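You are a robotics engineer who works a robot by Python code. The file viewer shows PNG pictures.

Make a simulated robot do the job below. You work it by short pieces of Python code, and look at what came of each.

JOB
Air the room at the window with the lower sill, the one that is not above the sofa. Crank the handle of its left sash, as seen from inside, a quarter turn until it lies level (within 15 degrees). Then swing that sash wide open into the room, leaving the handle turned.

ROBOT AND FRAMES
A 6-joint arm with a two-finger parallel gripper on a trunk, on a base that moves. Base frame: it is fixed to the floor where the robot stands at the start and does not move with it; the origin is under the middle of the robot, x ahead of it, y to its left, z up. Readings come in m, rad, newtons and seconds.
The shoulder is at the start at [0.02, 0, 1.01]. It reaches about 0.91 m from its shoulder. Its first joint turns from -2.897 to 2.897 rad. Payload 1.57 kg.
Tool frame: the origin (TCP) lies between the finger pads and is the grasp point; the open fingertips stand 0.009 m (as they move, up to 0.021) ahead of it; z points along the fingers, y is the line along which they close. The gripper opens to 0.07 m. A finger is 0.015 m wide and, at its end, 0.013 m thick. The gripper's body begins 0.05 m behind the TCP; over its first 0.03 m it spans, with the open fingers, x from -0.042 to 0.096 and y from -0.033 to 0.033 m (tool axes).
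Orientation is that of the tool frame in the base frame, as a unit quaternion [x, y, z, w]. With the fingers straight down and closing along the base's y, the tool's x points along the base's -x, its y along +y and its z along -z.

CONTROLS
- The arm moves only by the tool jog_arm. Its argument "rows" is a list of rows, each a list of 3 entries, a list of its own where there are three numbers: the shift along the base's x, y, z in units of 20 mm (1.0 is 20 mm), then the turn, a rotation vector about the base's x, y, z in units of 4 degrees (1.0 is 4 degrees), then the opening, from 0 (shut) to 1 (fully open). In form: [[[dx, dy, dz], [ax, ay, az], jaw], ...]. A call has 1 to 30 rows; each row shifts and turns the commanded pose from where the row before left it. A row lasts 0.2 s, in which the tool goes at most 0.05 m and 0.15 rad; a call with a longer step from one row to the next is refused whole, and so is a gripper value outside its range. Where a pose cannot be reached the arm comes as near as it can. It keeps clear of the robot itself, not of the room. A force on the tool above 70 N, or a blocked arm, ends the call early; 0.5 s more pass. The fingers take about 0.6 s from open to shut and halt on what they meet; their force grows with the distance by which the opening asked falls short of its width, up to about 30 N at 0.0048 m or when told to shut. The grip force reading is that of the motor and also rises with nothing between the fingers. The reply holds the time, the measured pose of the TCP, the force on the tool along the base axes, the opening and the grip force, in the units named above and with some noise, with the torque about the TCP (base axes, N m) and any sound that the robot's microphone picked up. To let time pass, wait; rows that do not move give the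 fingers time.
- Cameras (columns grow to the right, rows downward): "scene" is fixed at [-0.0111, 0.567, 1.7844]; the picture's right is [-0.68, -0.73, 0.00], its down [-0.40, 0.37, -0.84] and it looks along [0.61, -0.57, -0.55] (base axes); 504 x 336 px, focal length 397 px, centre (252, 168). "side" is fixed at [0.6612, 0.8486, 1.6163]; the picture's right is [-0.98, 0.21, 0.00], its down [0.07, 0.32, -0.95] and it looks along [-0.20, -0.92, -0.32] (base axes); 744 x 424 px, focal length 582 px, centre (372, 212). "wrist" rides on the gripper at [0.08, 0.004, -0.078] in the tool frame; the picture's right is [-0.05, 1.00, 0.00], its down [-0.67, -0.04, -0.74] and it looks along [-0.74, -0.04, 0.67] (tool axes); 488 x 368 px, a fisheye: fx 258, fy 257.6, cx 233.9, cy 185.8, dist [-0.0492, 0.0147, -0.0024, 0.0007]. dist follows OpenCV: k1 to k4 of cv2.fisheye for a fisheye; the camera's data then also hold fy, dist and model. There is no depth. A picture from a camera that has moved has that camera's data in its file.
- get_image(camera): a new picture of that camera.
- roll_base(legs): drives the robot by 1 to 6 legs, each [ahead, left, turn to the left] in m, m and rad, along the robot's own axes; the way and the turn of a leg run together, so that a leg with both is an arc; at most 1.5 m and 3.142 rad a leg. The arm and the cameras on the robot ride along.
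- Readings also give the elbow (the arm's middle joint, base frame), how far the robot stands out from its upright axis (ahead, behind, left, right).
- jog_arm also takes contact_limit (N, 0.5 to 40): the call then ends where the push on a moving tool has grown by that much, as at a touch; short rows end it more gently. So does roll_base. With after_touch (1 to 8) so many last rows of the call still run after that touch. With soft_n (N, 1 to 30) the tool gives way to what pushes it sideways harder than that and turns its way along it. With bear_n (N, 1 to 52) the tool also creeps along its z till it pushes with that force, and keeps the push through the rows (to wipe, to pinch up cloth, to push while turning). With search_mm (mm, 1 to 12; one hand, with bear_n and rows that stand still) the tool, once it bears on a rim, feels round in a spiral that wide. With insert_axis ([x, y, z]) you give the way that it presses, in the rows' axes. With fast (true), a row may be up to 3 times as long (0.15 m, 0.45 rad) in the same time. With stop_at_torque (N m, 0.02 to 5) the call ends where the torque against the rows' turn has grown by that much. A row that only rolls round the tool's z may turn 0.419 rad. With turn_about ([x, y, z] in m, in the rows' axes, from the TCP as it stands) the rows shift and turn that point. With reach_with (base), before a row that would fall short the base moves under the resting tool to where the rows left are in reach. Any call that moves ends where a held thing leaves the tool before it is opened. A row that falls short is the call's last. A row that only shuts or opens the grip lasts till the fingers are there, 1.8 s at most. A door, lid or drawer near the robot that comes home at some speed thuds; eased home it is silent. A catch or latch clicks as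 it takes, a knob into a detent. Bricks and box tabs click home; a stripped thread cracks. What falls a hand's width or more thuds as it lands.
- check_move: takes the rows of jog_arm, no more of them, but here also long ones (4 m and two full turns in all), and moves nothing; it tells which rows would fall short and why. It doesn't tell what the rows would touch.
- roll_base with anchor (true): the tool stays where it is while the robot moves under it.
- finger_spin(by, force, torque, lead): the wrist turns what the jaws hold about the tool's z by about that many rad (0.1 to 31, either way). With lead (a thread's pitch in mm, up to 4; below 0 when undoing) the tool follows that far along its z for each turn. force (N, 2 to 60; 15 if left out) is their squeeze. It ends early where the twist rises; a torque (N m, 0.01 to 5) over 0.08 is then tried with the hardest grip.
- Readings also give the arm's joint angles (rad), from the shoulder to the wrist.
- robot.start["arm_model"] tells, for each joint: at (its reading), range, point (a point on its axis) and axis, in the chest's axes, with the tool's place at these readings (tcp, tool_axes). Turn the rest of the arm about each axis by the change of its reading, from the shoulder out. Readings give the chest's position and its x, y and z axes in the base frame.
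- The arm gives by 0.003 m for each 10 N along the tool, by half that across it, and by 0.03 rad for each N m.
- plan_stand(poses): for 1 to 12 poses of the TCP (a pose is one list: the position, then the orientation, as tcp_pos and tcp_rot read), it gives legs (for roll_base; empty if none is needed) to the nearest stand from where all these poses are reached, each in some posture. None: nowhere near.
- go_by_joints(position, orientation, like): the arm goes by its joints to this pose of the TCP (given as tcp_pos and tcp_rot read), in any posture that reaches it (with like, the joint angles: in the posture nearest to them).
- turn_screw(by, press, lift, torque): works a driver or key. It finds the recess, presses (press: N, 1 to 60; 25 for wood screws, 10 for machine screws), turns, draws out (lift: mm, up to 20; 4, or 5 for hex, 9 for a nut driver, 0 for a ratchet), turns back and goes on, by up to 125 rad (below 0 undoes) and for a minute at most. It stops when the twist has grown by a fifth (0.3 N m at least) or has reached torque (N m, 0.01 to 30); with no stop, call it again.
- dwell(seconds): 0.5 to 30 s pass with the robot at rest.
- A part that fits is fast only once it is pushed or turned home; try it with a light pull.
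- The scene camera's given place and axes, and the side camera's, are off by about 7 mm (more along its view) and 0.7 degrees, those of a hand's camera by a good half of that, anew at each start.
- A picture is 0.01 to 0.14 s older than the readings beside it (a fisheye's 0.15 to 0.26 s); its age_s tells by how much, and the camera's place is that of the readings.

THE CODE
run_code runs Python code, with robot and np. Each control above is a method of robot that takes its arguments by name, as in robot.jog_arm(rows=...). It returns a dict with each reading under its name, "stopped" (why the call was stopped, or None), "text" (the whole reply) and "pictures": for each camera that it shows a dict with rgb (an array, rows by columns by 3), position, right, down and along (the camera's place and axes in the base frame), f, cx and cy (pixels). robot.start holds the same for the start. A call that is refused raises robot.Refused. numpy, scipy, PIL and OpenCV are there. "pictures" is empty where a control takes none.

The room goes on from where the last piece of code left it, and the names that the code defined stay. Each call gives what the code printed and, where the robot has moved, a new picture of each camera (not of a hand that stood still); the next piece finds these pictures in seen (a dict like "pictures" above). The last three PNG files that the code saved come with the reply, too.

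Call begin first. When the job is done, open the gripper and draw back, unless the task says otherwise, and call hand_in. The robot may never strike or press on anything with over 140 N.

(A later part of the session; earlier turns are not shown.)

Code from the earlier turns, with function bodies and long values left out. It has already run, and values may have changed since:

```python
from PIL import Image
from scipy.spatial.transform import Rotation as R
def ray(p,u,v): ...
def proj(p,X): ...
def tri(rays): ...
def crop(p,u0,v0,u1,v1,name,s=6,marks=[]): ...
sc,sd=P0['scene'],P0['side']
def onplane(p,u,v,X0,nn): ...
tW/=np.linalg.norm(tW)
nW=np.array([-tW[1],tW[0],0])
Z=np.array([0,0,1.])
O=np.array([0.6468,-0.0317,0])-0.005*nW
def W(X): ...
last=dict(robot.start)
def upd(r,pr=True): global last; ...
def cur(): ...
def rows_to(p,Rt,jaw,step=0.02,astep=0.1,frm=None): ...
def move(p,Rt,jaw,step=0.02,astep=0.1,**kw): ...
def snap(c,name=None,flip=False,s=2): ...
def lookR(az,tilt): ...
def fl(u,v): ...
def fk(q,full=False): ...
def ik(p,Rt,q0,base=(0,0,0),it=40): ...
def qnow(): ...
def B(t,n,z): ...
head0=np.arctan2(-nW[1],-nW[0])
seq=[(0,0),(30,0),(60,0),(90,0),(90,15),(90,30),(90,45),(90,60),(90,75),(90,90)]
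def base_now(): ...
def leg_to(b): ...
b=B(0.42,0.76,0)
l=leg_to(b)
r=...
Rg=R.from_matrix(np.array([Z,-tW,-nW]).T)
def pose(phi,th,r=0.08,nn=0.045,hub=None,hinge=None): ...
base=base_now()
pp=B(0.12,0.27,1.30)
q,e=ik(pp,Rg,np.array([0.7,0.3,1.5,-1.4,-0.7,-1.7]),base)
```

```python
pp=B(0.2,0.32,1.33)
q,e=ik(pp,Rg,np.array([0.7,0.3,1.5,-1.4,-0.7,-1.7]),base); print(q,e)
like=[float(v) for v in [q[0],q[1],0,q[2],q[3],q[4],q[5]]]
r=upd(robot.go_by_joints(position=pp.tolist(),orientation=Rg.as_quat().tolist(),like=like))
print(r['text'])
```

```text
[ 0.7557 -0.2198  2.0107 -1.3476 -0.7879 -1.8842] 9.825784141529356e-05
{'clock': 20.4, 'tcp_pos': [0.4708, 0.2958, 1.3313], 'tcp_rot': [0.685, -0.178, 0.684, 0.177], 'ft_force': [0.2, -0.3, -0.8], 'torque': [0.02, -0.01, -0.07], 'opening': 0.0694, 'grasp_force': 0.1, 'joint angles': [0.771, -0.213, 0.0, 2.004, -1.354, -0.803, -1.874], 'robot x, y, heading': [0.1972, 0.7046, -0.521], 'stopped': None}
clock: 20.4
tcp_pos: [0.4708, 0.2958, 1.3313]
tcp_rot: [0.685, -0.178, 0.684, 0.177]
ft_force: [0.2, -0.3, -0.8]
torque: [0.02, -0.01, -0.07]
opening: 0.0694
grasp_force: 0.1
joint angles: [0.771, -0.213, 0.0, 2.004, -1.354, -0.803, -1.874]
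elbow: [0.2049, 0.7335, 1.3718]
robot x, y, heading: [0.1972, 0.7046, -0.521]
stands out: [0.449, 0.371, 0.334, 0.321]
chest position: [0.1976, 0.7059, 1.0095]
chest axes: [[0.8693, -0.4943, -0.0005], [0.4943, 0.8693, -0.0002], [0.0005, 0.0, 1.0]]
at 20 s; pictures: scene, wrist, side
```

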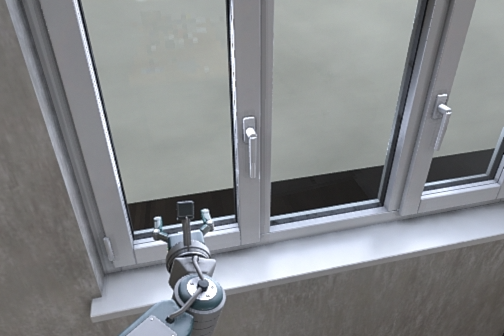

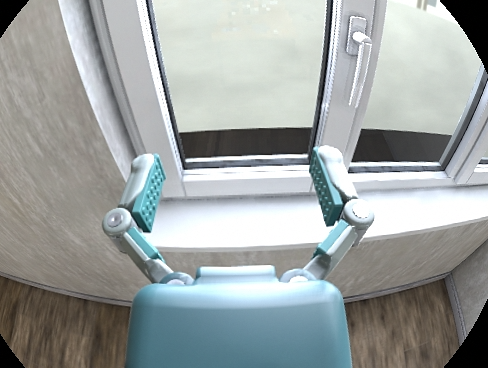

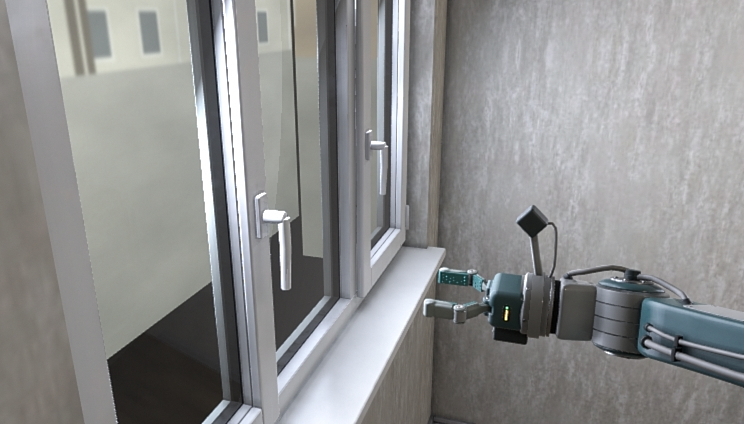

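```python
V=[]
robot.dwell(seconds=0.5)
V.append(snap('wrist'))
for w in [(0.10,0.14,1.36),(0.0,0.125,1.35)]:
    print(robot.check_move(rows=rows_to(B(*w),Rg,1.0))['text'])
    move(B(*w),Rg,1.0)
    upd(robot.dwell(seconds=0.6),False)
    V.append(snap('wrist'))
hubF=np.array([0.6124,-0.0116,1.3182]); tipF=np.array([0.619,-0.0179,1.1909])
for i,p in enumerate(V):
    a,b_=proj(p,hubF),proj(p,tipF); print(a,b_)
    c=(a+b_)/2; h=int(max(60,abs(a[1]-b_[1])/2+45))
    crop(p,int(c[0])-60,max(0,int(c[1])-h-5),int(c[0])+60,int(c[1])+h-15,f'v{i}.png',6,[a,b_])
```

```text
every row is in reach
{'clock': 24.2, 'tcp_pos': [0.5785, 0.1228, 1.3598], 'tcp_rot': [0.683, -0.179, 0.684, 0.18], 'ft_force': [-1.0, 0.3, -0.2], 'torque': [-0.01, -0.01, -0.04], 'opening': 0.0694, 'grasp_force': 0.0, 'joint angles': [0.663, 0.342, 0.0, 1.274, -1.508, -0.667, -1.649], 'robot x, y, heading': [0.1972, 0.7046, -0.521], 'stopped': None}
every row is in reach
{'clock': 26.6, 'tcp_pos': [0.5412, 0.0274, 1.3485], 'tcp_rot': [0.683, -0.18, 0.684, 0.181], 'ft_force': [-0.6, 0.5, -0.8], 'torque': [0.0, 0.01, 0.0], 'opening': 0.0694, 'grasp_force': 0.1, 'joint angles': [0.78, 0.616, 0.0, 0.874, -1.646, -0.785, -1.463], 'robot x, y, heading': [0.1972, 0.7046, -0.521], 'stopped': None}
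[369.3137  45.5416] [354.7093 111.1276]
[350.6193 126.4077] [323.6673 206.903 ]
[233.6223 127.3455] [241.8056 216.9357]
at 27 s; pictures: scene, wrist, side, v0.png, v1.png, v2.png
```

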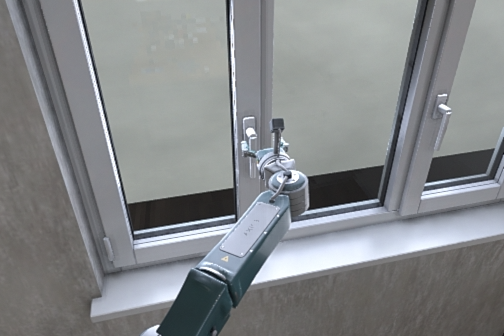

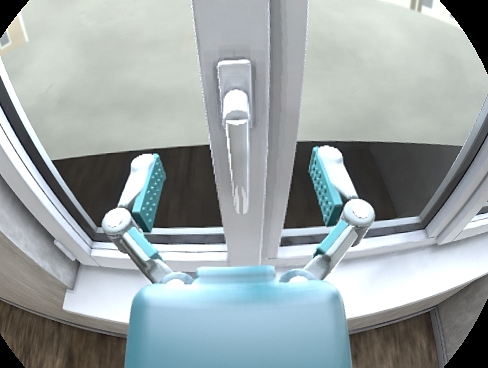

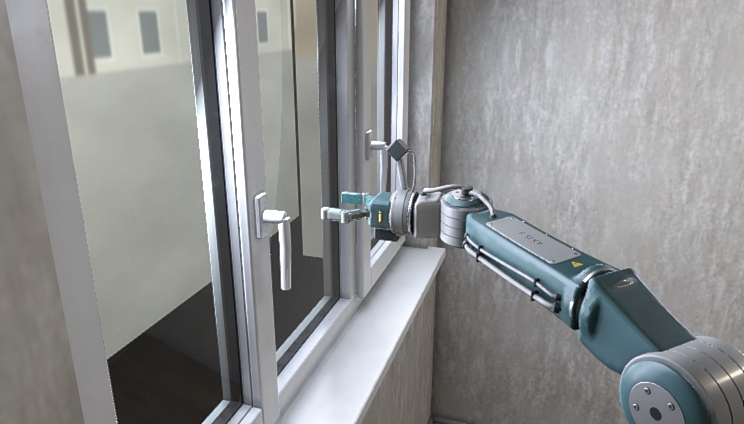

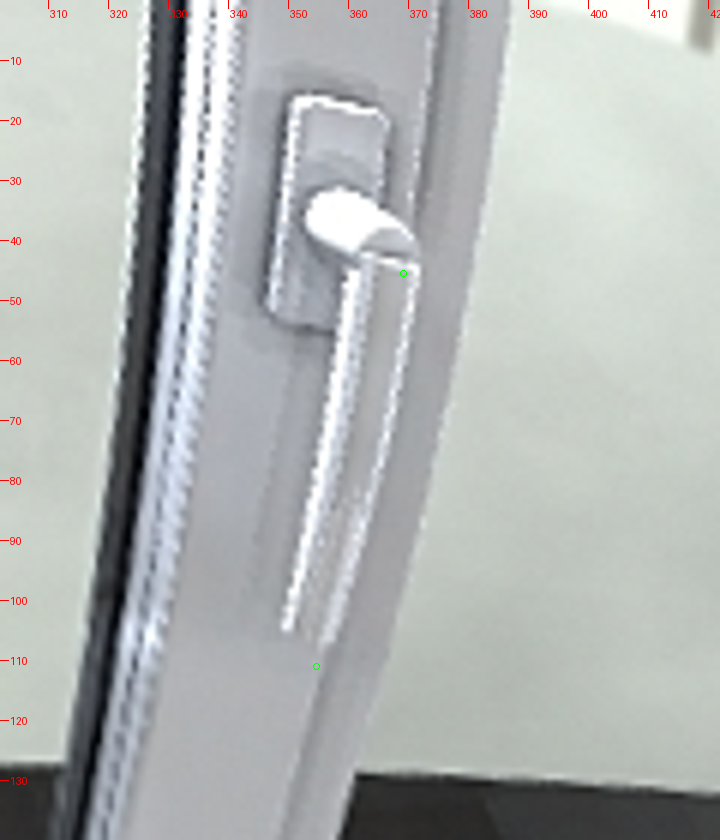

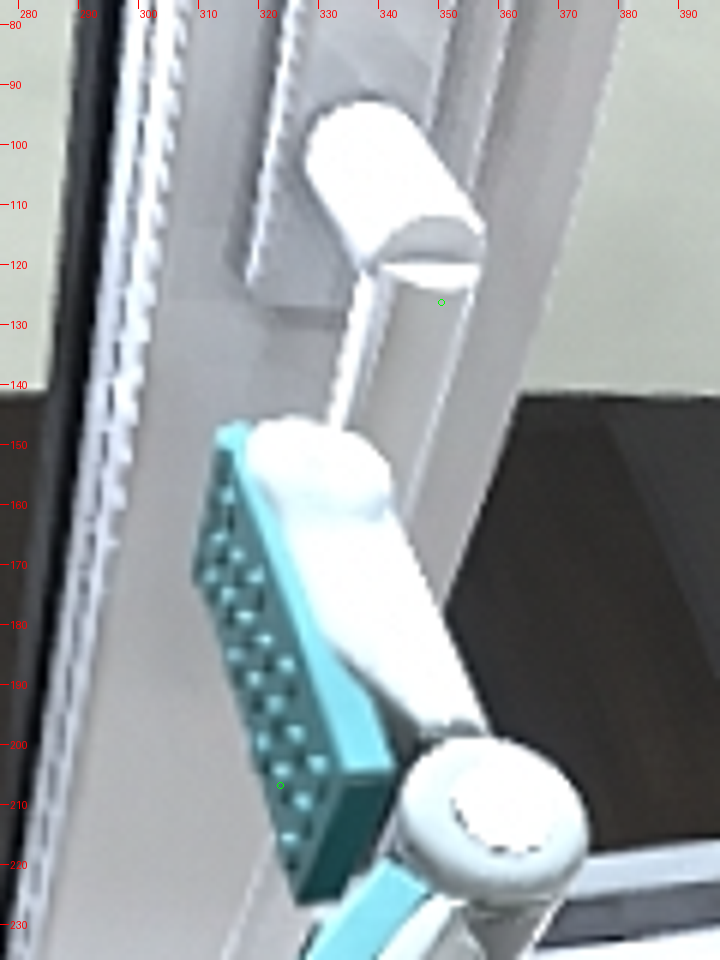

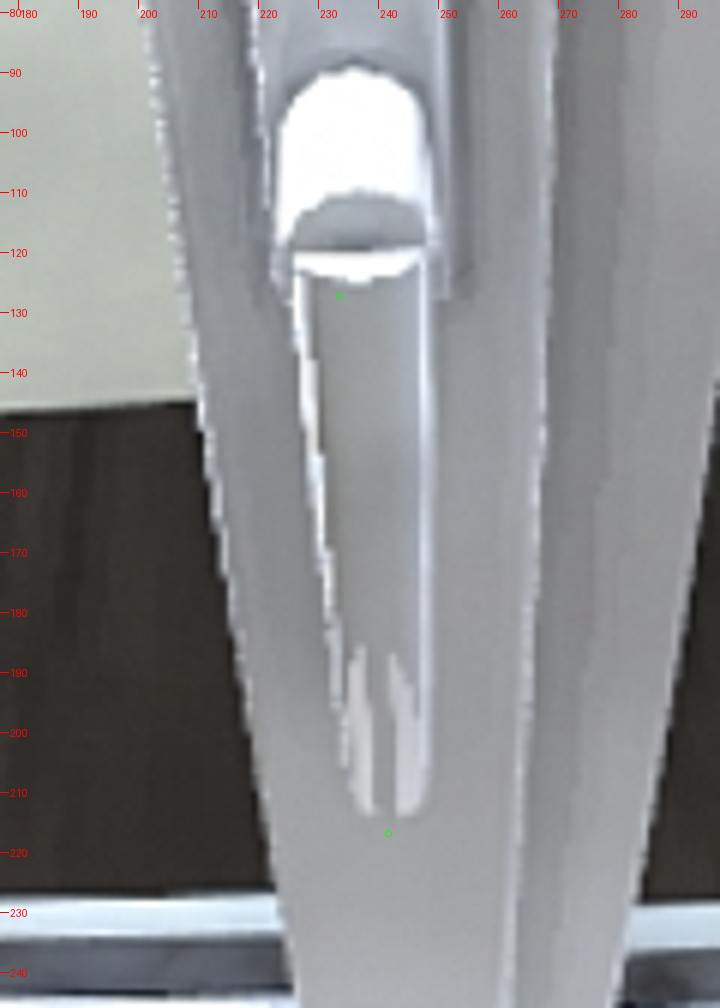

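```python
def tw(l):
    X,e=tri([ray(p,*uv) for p,uv in l]); return W(X),np.round(e,4)
print('hub',tw([(V[0],(366.5,42.8)),(V[1],(348,119.8)),(V[2],(236.8,119.8))]))
print('hub12',tw([(V[1],(348,119.8)),(V[2],(236.8,119.8))]))
print('tip',tw([(V[0],(353,107)),(V[2],(241.3,214))]))
print('fixed',W(hubF),W(tipF))
crop(V[0],110,120,210,220,'a.png',8)
crop(V[2],35,205,135,305,'b.png',8)
crop(V[1],60,170,200,310,'c.png',6)
print(proj(V[2],np.array(last['tcp_pos'])))
```

```text
hub (array([-0.0012,  0.033 ,  1.3179]), array([0.0013, 0.0005, 0.0009]))
hub12 (array([-0.0018,  0.0323,  1.3168]), array([0.0001, 0.0001]))
tip (array([0.0002, 0.0335, 1.1959]), array([0.0022, 0.0022]))
fixed [0.0006 0.0448 1.3182] [-0.0016  0.036   1.1909]
[231.9611 178.3704]
at 27 s; pictures: a.png, b.png, c.png
```

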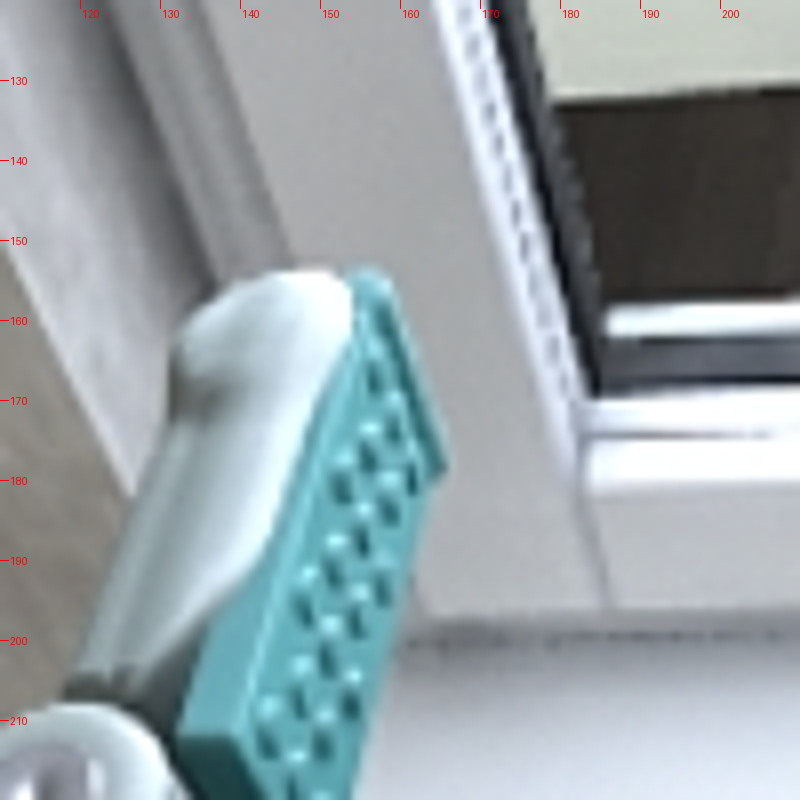

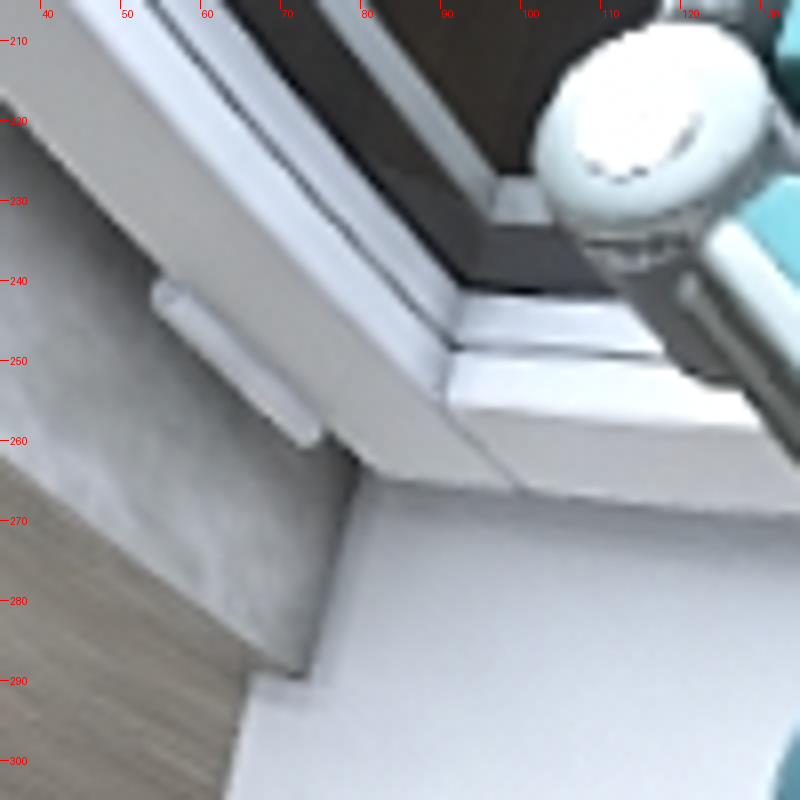

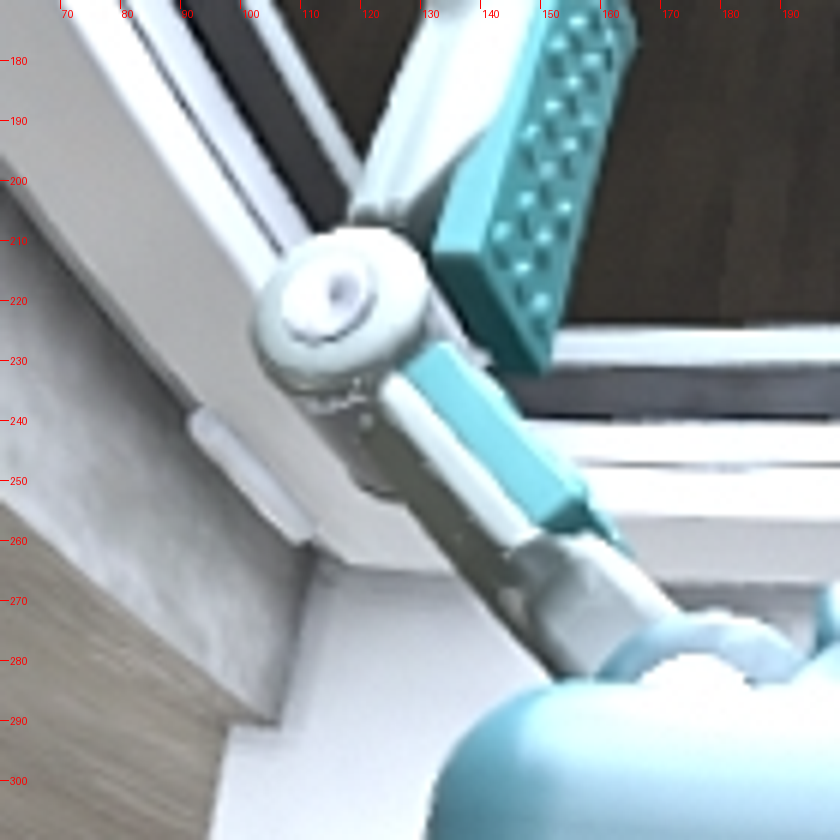

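```python
print('BL',tw([(V[0],(163.5,197)),(V[1],(118,264)),(V[2],(82.5,264))]),tw([(V[0],(163.5,197)),(V[1],(118,264)),(V[2],(82.5,264)),(sc,(114.5,267.5))]))
print('seam',tw([(V[0],(186.3,196)),(V[2],(100,266.5))]),tw([(V[0],(186.3,196)),(V[2],(100,266.5)),(sc,(136.5,264))]))
print('hinge top',tw([(V[1],(93.5,239.5)),(V[2],(55.5,241))]),tw([(V[1],(93.5,239.5)),(V[2],(55.5,241)),(sc,(105.5,238))]))
print('reveal',tw([(V[1],(106,291)),(V[2],(73.5,289.5))]),tw([(V[1],(106,291)),(V[2],(73.5,289.5)),(sc,(102,296.5))]))
# wall direction from horizontal lines in the wrist pictures
for p,pts_ in [(V[0],[(186,196),(310,191.5)]),(V[2],[(100,266.5),(135,269)])]:
    print([W(onplane(p,*uv,[0,0,0.905],Z)) for uv in pts_])
crop(V[0],160,150,400,270,'a.png',5)
crop(V[2],200,40,280,140,'b.png',8)
crop(V[1],300,40,380,140,'c.png',8)
```

```text
BL (array([ 0.4058, -0.0119,  0.9171]), array([0.0022, 0.0015, 0.0012])) (array([ 0.4066, -0.0123,  0.9118]), array([0.0052, 0.0013, 0.002 , 0.0082]))
seam (array([ 0.3432, -0.0086,  0.9243]), array([0.0009, 0.0009])) (array([ 0.3437, -0.0087,  0.9164]), array([0.0058, 0.0037, 0.0092]))
hinge top (array([ 0.4137, -0.0116,  1.03  ]), array([0.0005, 0.0005])) (array([ 0.4079, -0.0074,  1.0319]), array([0.0043, 0.003 , 0.0073]))
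reveal (array([0.4585, 0.0465, 0.8603]), array([0.0007, 0.0007])) (array([0.4463, 0.0522, 0.8709]), array([0.0046, 0.0041, 0.0083]))
[array([ 0.3506, -0.0256,  0.905 ]), array([ 0.0262, -0.0262,  0.905 ])]
[array([ 0.3556, -0.0159,  0.905 ]), array([ 0.2548, -0.018 ,  0.905 ])]
at 27 s; pictures: a.png, b.png, c.png
```

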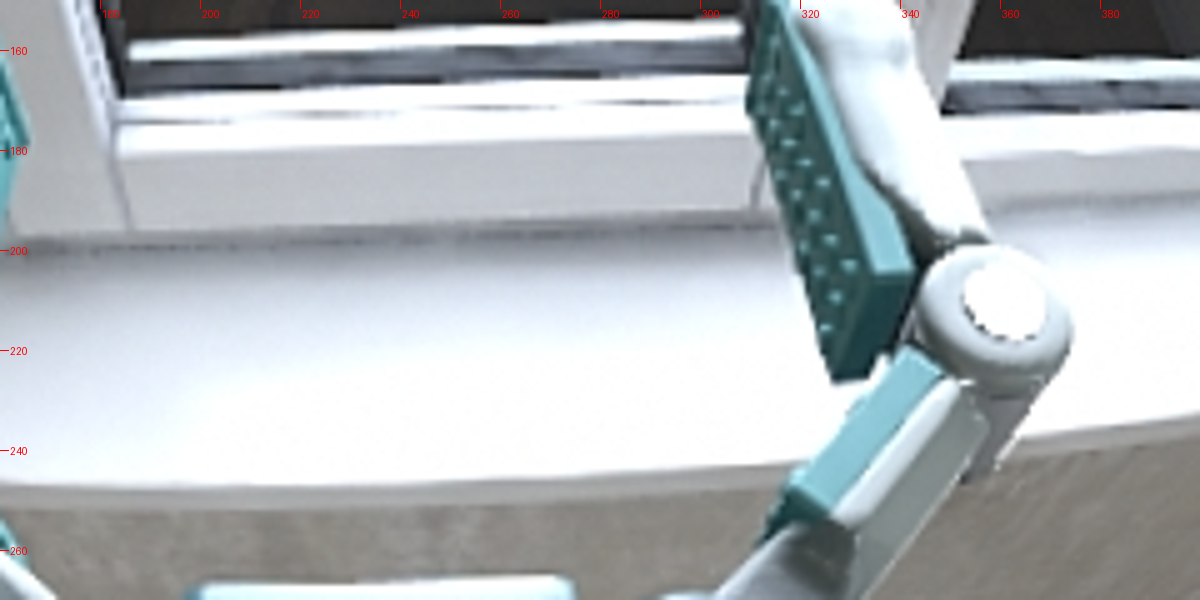

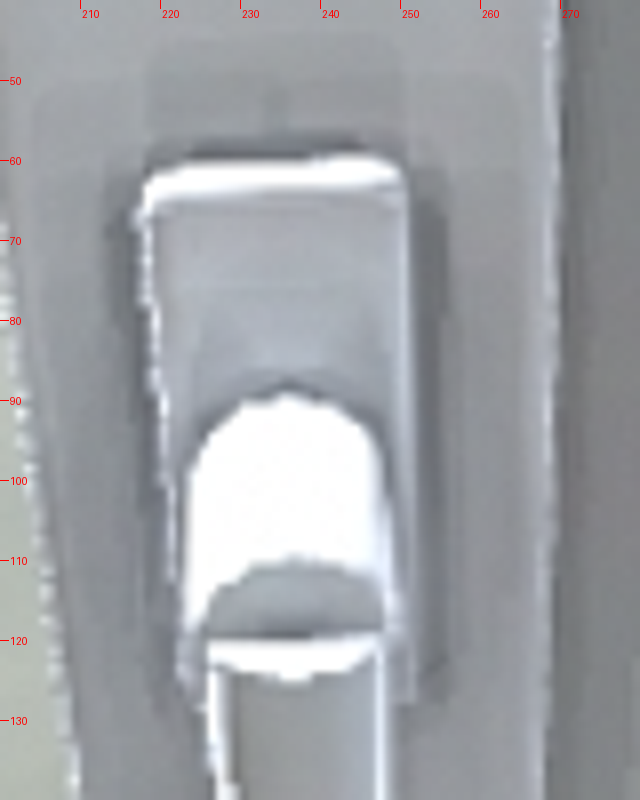

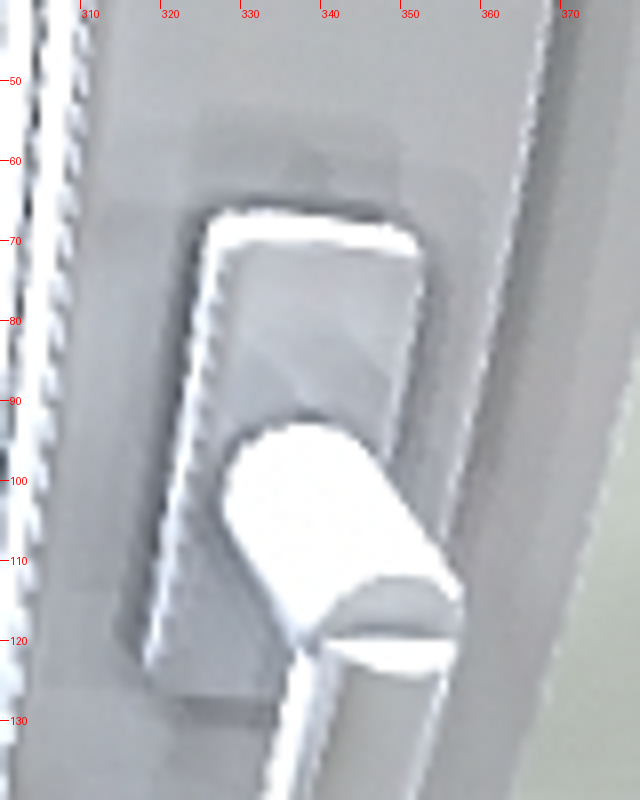

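```python
HUB=B(0.0005,0.029,1.3175); HINGE=B(0.411,-0.010,0)
RG=0.078
pg,_=pose(0,0,RG,hub=HUB,hinge=HINGE)
pre=pg+0.045*nW
print(robot.check_move(rows=rows_to(pre,Rg,0.8)+rows_to(pg,Rg,0.8,frm=(pre,Rg)))['text'])
move(pre,Rg,0.8,step=0.015)
upd(robot.dwell(seconds=0.6)); print(W(last['tcp_pos']))
pw=snap('wrist','a.png')
ps=snap('side'); crop(ps,230,170,400,320,'b.png',6)
```

```text
every row is in reach
{'clock': 29.5, 'tcp_pos': [0.5882, 0.0016, 1.2394], 'tcp_rot': [0.683, -0.18, 0.685, 0.18], 'ft_force': [0.9, 0.4, 0.6], 'torque': [0.01, -0.01, 0.02], 'opening': 0.0557, 'grasp_force': 0.0, 'joint angles': [0.721, 0.738, 0.0, 0.97, -1.412, -0.733, -1.782], 'robot x, y, heading': [0.1972, 0.7045, -0.521], 'stopped': None}
{'clock': 30.1, 'tcp_pos': [0.588, 0.0015, 1.2394], 'tcp_rot': [0.683, -0.181, 0.684, 0.181], 'ft_force': [0.0, 0.3, -0.3], 'torque': [0.02, 0.04, 0.02], 'opening': 0.0557, 'grasp_force': 0.2, 'joint angles': [0.721, 0.738, 0.0, 0.97, -1.412, -0.733, -1.78], 'robot x, y, heading': [0.1972, 0.7046, -0.521], 'stopped': None}
[0.0001 0.0725 1.2394]
at 30 s; pictures: scene, wrist, side, a.png, b.png
```

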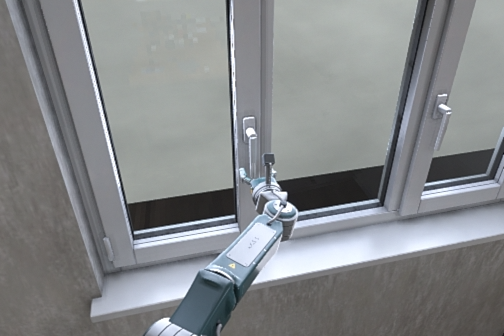

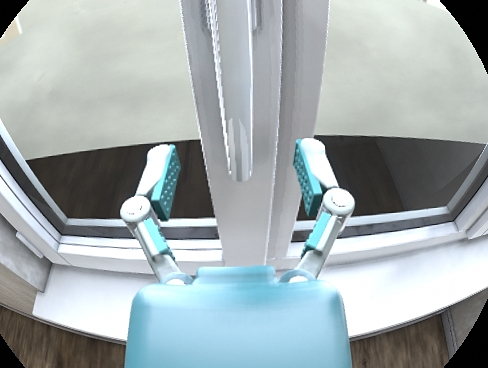

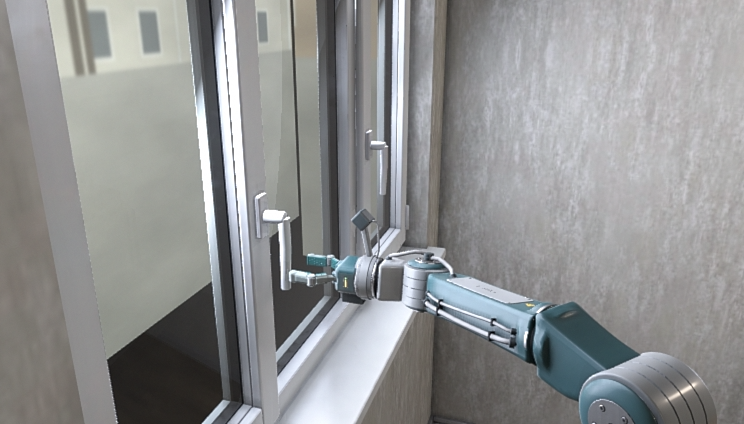

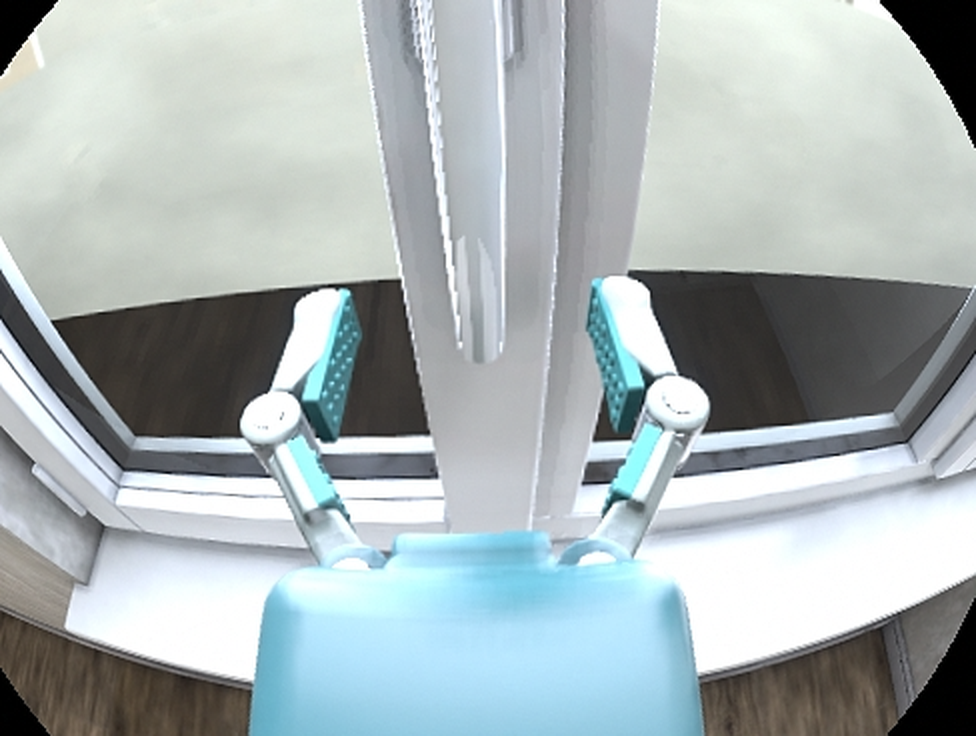

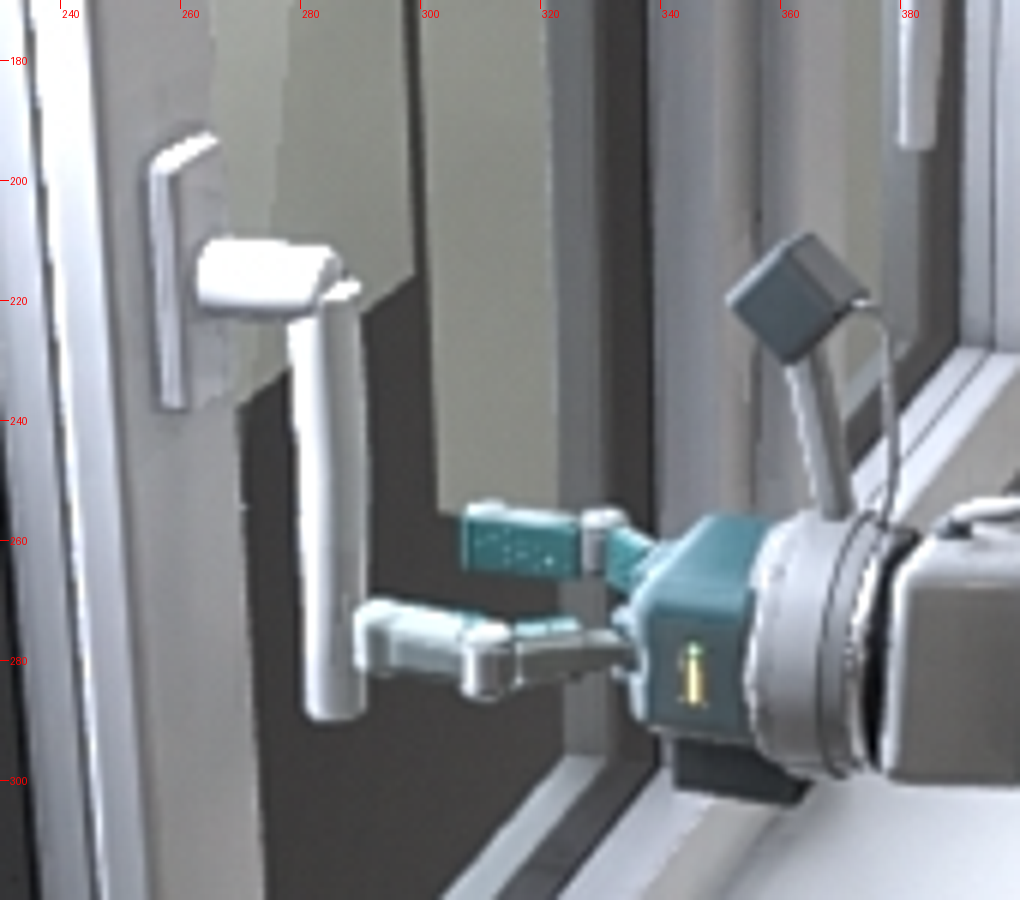

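```python
HUB=B(0.0003,0.034,1.3175)
pg,_=pose(0,0,RG,hub=HUB,hinge=HINGE)
move(pg,Rg,0.8,step=0.005,contact_limit=6)
upd(robot.dwell(seconds=0.5)); print(W(last['tcp_pos']))
pw=snap('wrist','a.png')
ps=snap('side'); crop(ps,230,170,400,320,'b.png',6)
```

```text
{'clock': 32.1, 'tcp_pos': [0.6213, -0.0156, 1.2398], 'tcp_rot': [0.685, -0.178, 0.684, 0.177], 'ft_force': [0.6, -0.4, -0.7], 'torque': [0.01, -0.02, -0.01], 'opening': 0.0557, 'grasp_force': 0.1, 'joint angles': [0.684, 0.876, 0.0, 0.719, -1.541, -0.695, -1.609], 'robot x, y, heading': [0.1972, 0.7046, -0.521], 'stopped': None}
{'clock': 32.6, 'tcp_pos': [0.621, -0.0155, 1.2402], 'tcp_rot': [0.684, -0.178, 0.685, 0.177], 'ft_force': [1.1, 0.2, -0.3], 'torque': [-0.06, -0.03, 0.04], 'opening': 0.0557, 'grasp_force': 0.1, 'joint angles': [0.684, 0.876, 0.0, 0.719, -1.539, -0.695, -1.609], 'robot x, y, heading': [0.1972, 0.7046, -0.521], 'stopped': None}
[0.0014 0.0354 1.2402]
at 33 s; pictures: scene, wrist, side, a.png, b.png
```

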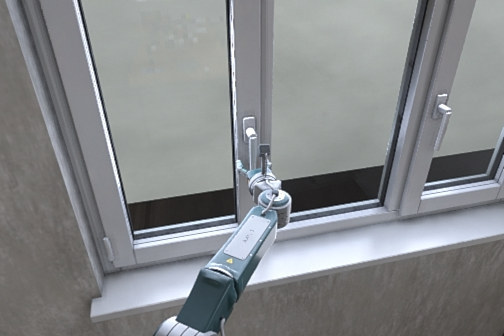

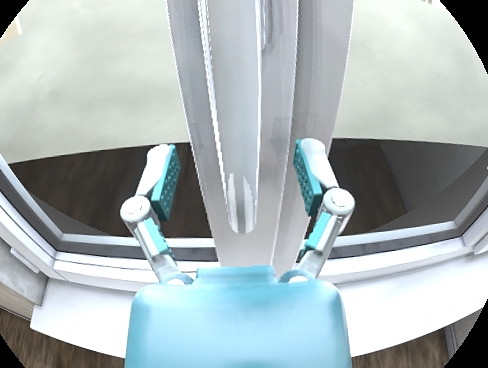

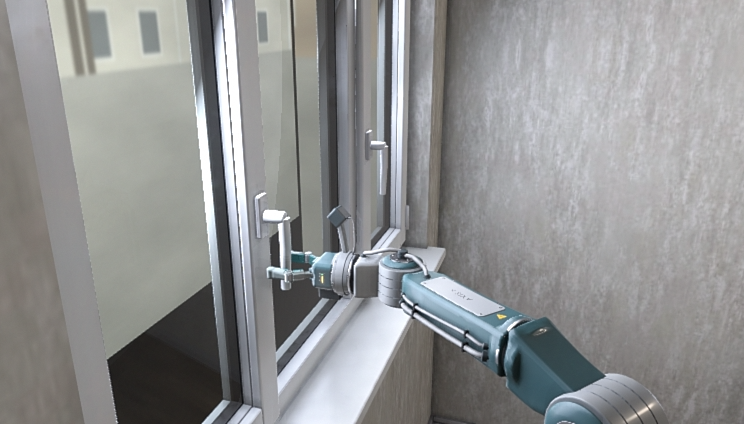

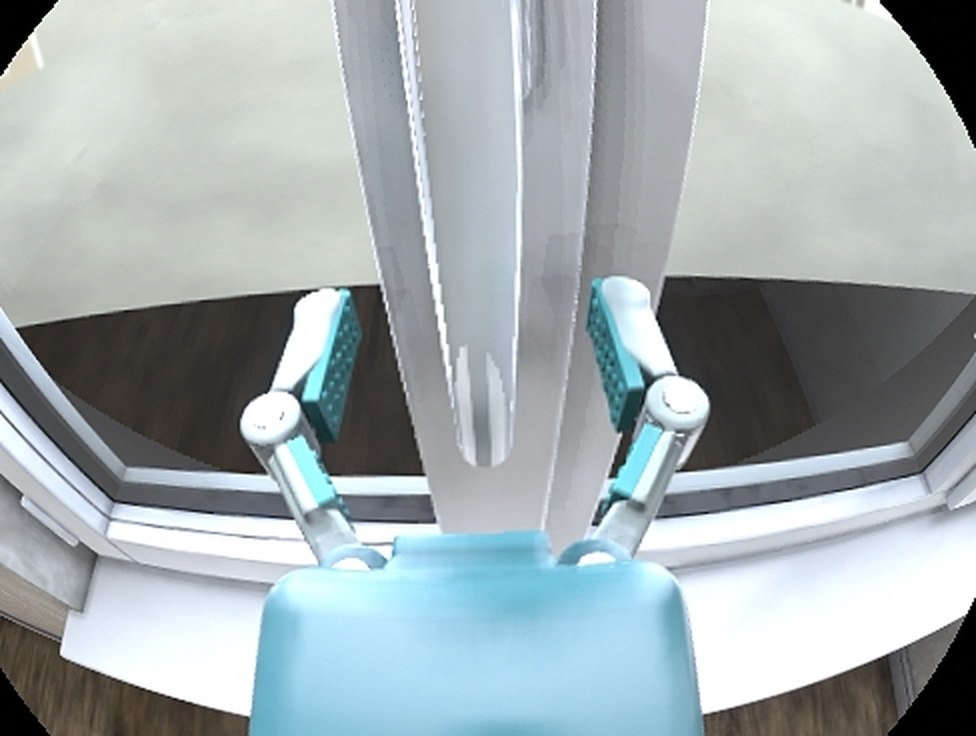

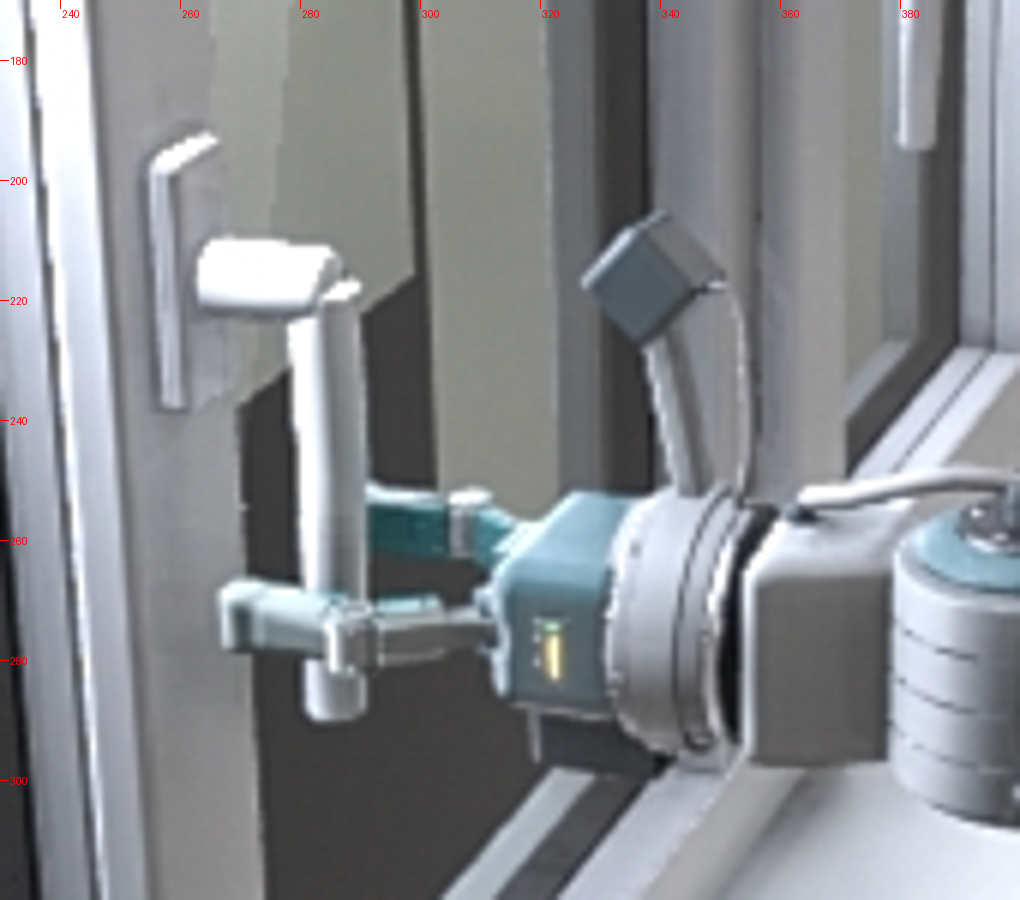

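```python
z3=[0,0,0]
sh=(-0.001*tW/0.02).tolist()
upd(robot.jog_arm(rows=[[sh,z3,0.55],[z3,z3,0.4],[z3,z3,0.3],[z3,z3,0.0],[z3,z3,0.0],[z3,z3,0.0]]))
upd(robot.dwell(seconds=0.6)); print(W(last['tcp_pos']))
def WF(): 
    f=np.array(last['ft_force']);t=np.array(last['torque']); return np.array([f@tW,f@nW,f[2]]).round(1),np.array([t@tW,t@nW,t[2]]).round(2)
print(WF())
pw=snap('wrist','a.png')
ps=snap('side'); crop(ps,230,170,400,320,'b.png',6)
```

```text
{'clock': 34.7, 'tcp_pos': [0.6198, -0.0162, 1.2404], 'tcp_rot': [0.684, -0.176, 0.685, 0.178], 'ft_force': [-1.8, 1.2, 1.5], 'torque': [-0.13, -0.05, -0.03], 'opening': 0.0164, 'grasp_force': 29.7, 'joint angles': [0.686, 0.883, 0.0, 0.709, -1.543, -0.698, -1.609], 'robot x, y, heading': [0.1972, 0.7046, -0.521], 'stopped': None}
{'clock': 35.3, 'tcp_pos': [0.6198, -0.0162, 1.2404], 'tcp_rot': [0.684, -0.176, 0.685, 0.177], 'ft_force': [-0.4, 0.9, 0.1], 'torque': [-0.08, -0.07, -0.02], 'opening': 0.0164, 'grasp_force': 29.9, 'joint angles': [0.686, 0.883, 0.0, 0.709, -1.541, -0.698, -1.609], 'robot x, y, heading': [0.1972, 0.7046, -0.521], 'stopped': None}
[0.0002 0.0361 1.2404]
(array([0.6, 0.8, 0.1]), array([-0.1 ,  0.04, -0.02]))
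at 35 s; pictures: scene, wrist, side, a.png, b.png
```

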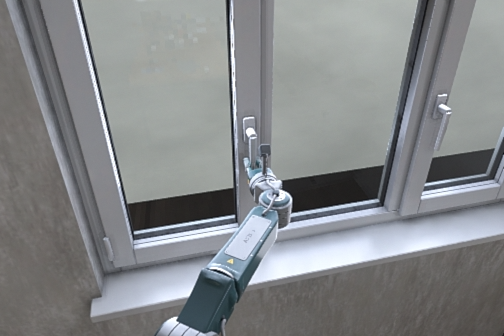

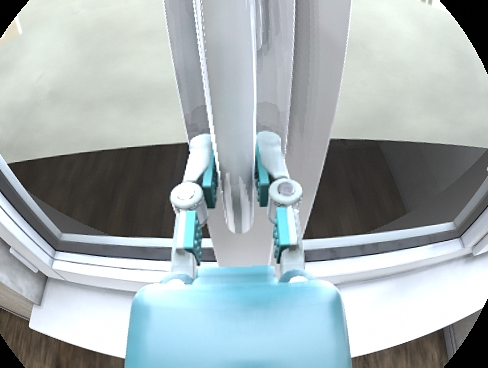

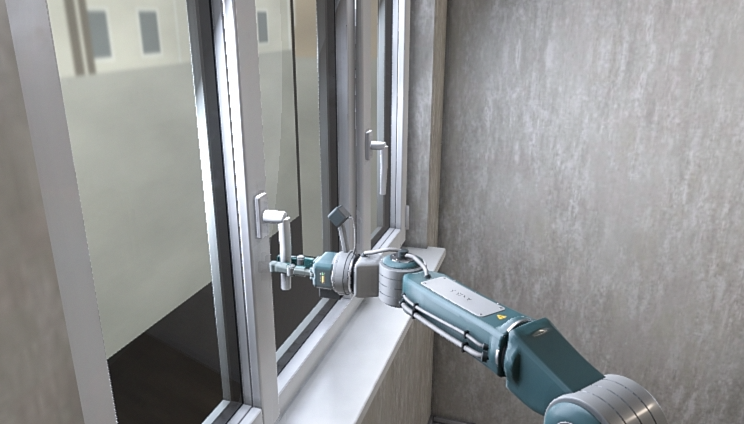

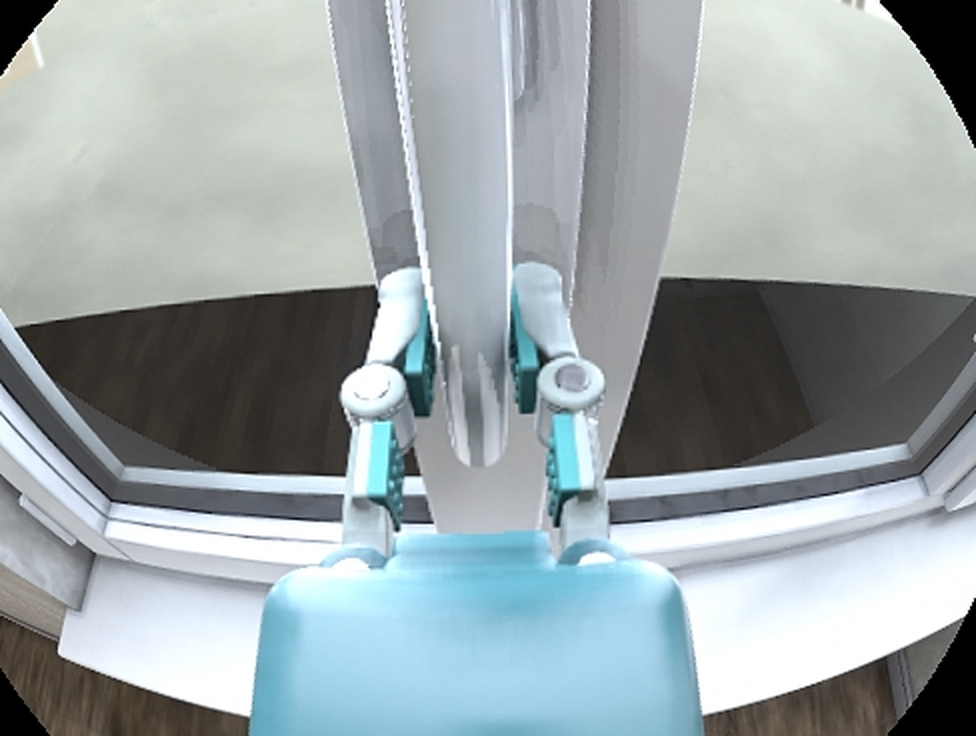

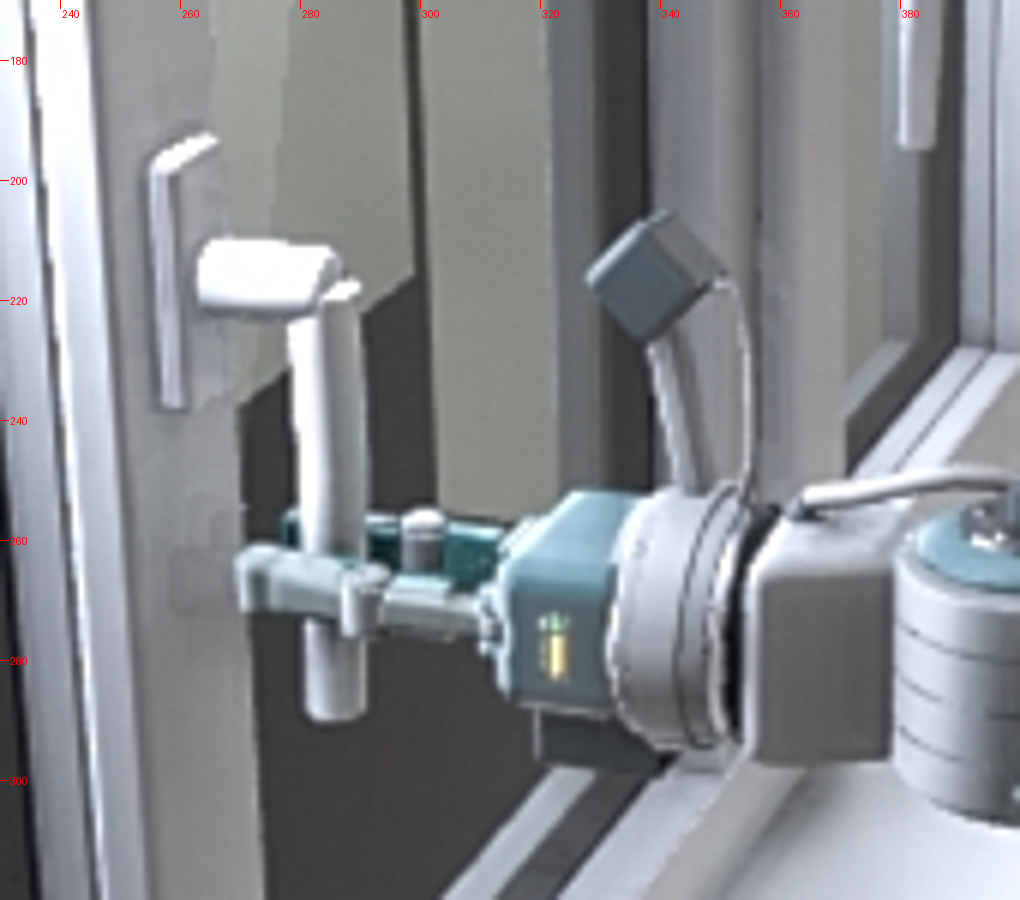

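```python
HUB=B(0.0002,0.0361,1.3175); RG=1.3175-1.2404
def PS(phi,th): return pose(phi,th,RG,hub=HUB,hinge=HINGE)
def arc_rows(a,b,n,jaw=0.0):
    rows=[]; prev=PS(*a)
    for i in range(1,n+1):
        s_=np.array(a)+(np.array(b)-np.array(a))*i/n
        nx=PS(*s_)
        rows.append([((nx[0]-prev[0])/0.02).tolist(),(np.degrees((nx[1]*prev[1].inv()).as_rotvec())/4).tolist(),jaw]); prev=nx
    return rows
def rep(s_):
    p,Rt=cur(); pe,Re=PS(*s_)
    print('at',s_,'W',W(p),'err',(W(p)-W(pe))*1000,'rot err',np.degrees((Rt*Re.inv()).as_rotvec()).round(1),'F',WF(),'open',last['opening'],'stop',last['stopped'])
    for l in last['text'].split('\n'):
        if any(k in l.lower() for k in ['sound','click','heard','thud','short']): print('   ',l)
r=upd(robot.jog_arm(rows=arc_rows((0,0),(12,0),6),contact_limit=30),False); print(r['text']); rep((12,0))
```

```text
clock: 36.8
tcp_pos: [0.62, -0.0133, 1.2408]
tcp_rot: [0.662, -0.247, 0.697, 0.12]
ft_force: [-11.0, -26.5, 2.8]
torque: [-0.47, 0.16, 0.01]
opening: 0.0185
grasp_force: 29.7
joint angles: [0.67, 0.831, 0.0, 0.792, -1.499, -0.665, -1.478]
elbow: [0.3223, 0.4247, 1.2263]
joints allow a turn about the tool's z of: [4.363, -1.571]
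robot x, y, heading: [0.1971, 0.7043, -0.522]
stands out: [0.745, 0.372, 0.334, 0.464]
chest position: [0.1967, 0.6993, 1.0081]
chest axes: [[0.869, -0.4948, -0.0016], [0.4948, 0.869, 0.0061], [-0.0016, -0.0061, 1.0]]
at (12, 0) W [0.0029 0.0374 1.2408] err [-13.3587   1.2814  -1.2848] rot err [-1.2  0.6 -0.8] F (array([-28.5,  -3.4,   2.8]), array([-0.09,  0.49,  0.01])) open 0.0185 stop None
at 37 s; pictures: scene, wrist, side
```

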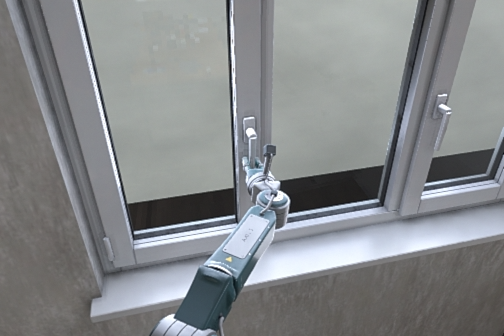

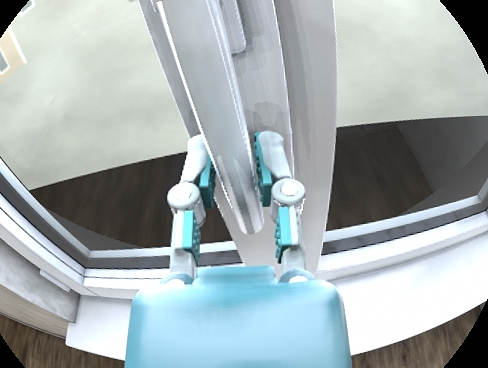

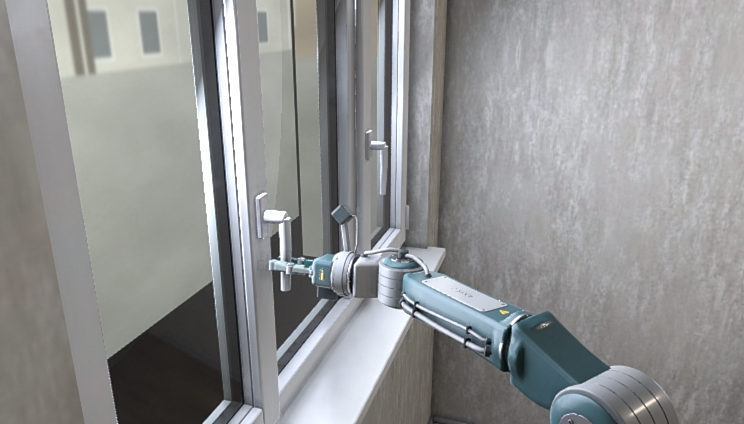

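```python
p1=snap('scene'); p2=snap('side')
def duo(pa,pb,box,name,s=8):
    a=Image.fromarray(pa['rgb']).crop(box); b=Image.fromarray(pb['rgb']).crop(box)
    w,h=a.size; im=Image.new('RGB',(2*w,h)); im.paste(a,(0,0)); im.paste(b,(w,0)); im.resize((2*w*s,h*s),Image.BICUBIC).save(name)
duo(sc,p1,(225,110,285,190),'a.png'); duo(sd,p2,(250,190,310,300),'b.png')
r=upd(robot.jog_arm(rows=arc_rows((12,0),(0,0),6)),False); upd(robot.dwell(seconds=0.5),False); rep((0,0))
```

```text
at (0, 0) W [0.0025 0.0359 1.2392] err [ 2.2531 -0.217  -1.2   ] rot err [ 0.8 -0.6  0.6] F (array([4.5, 0.4, 0. ]), array([ 0.08, -0.59,  0.1 ])) open 0.0161 stop None
at 39 s; pictures: scene, wrist, side, a.png, b.png
```

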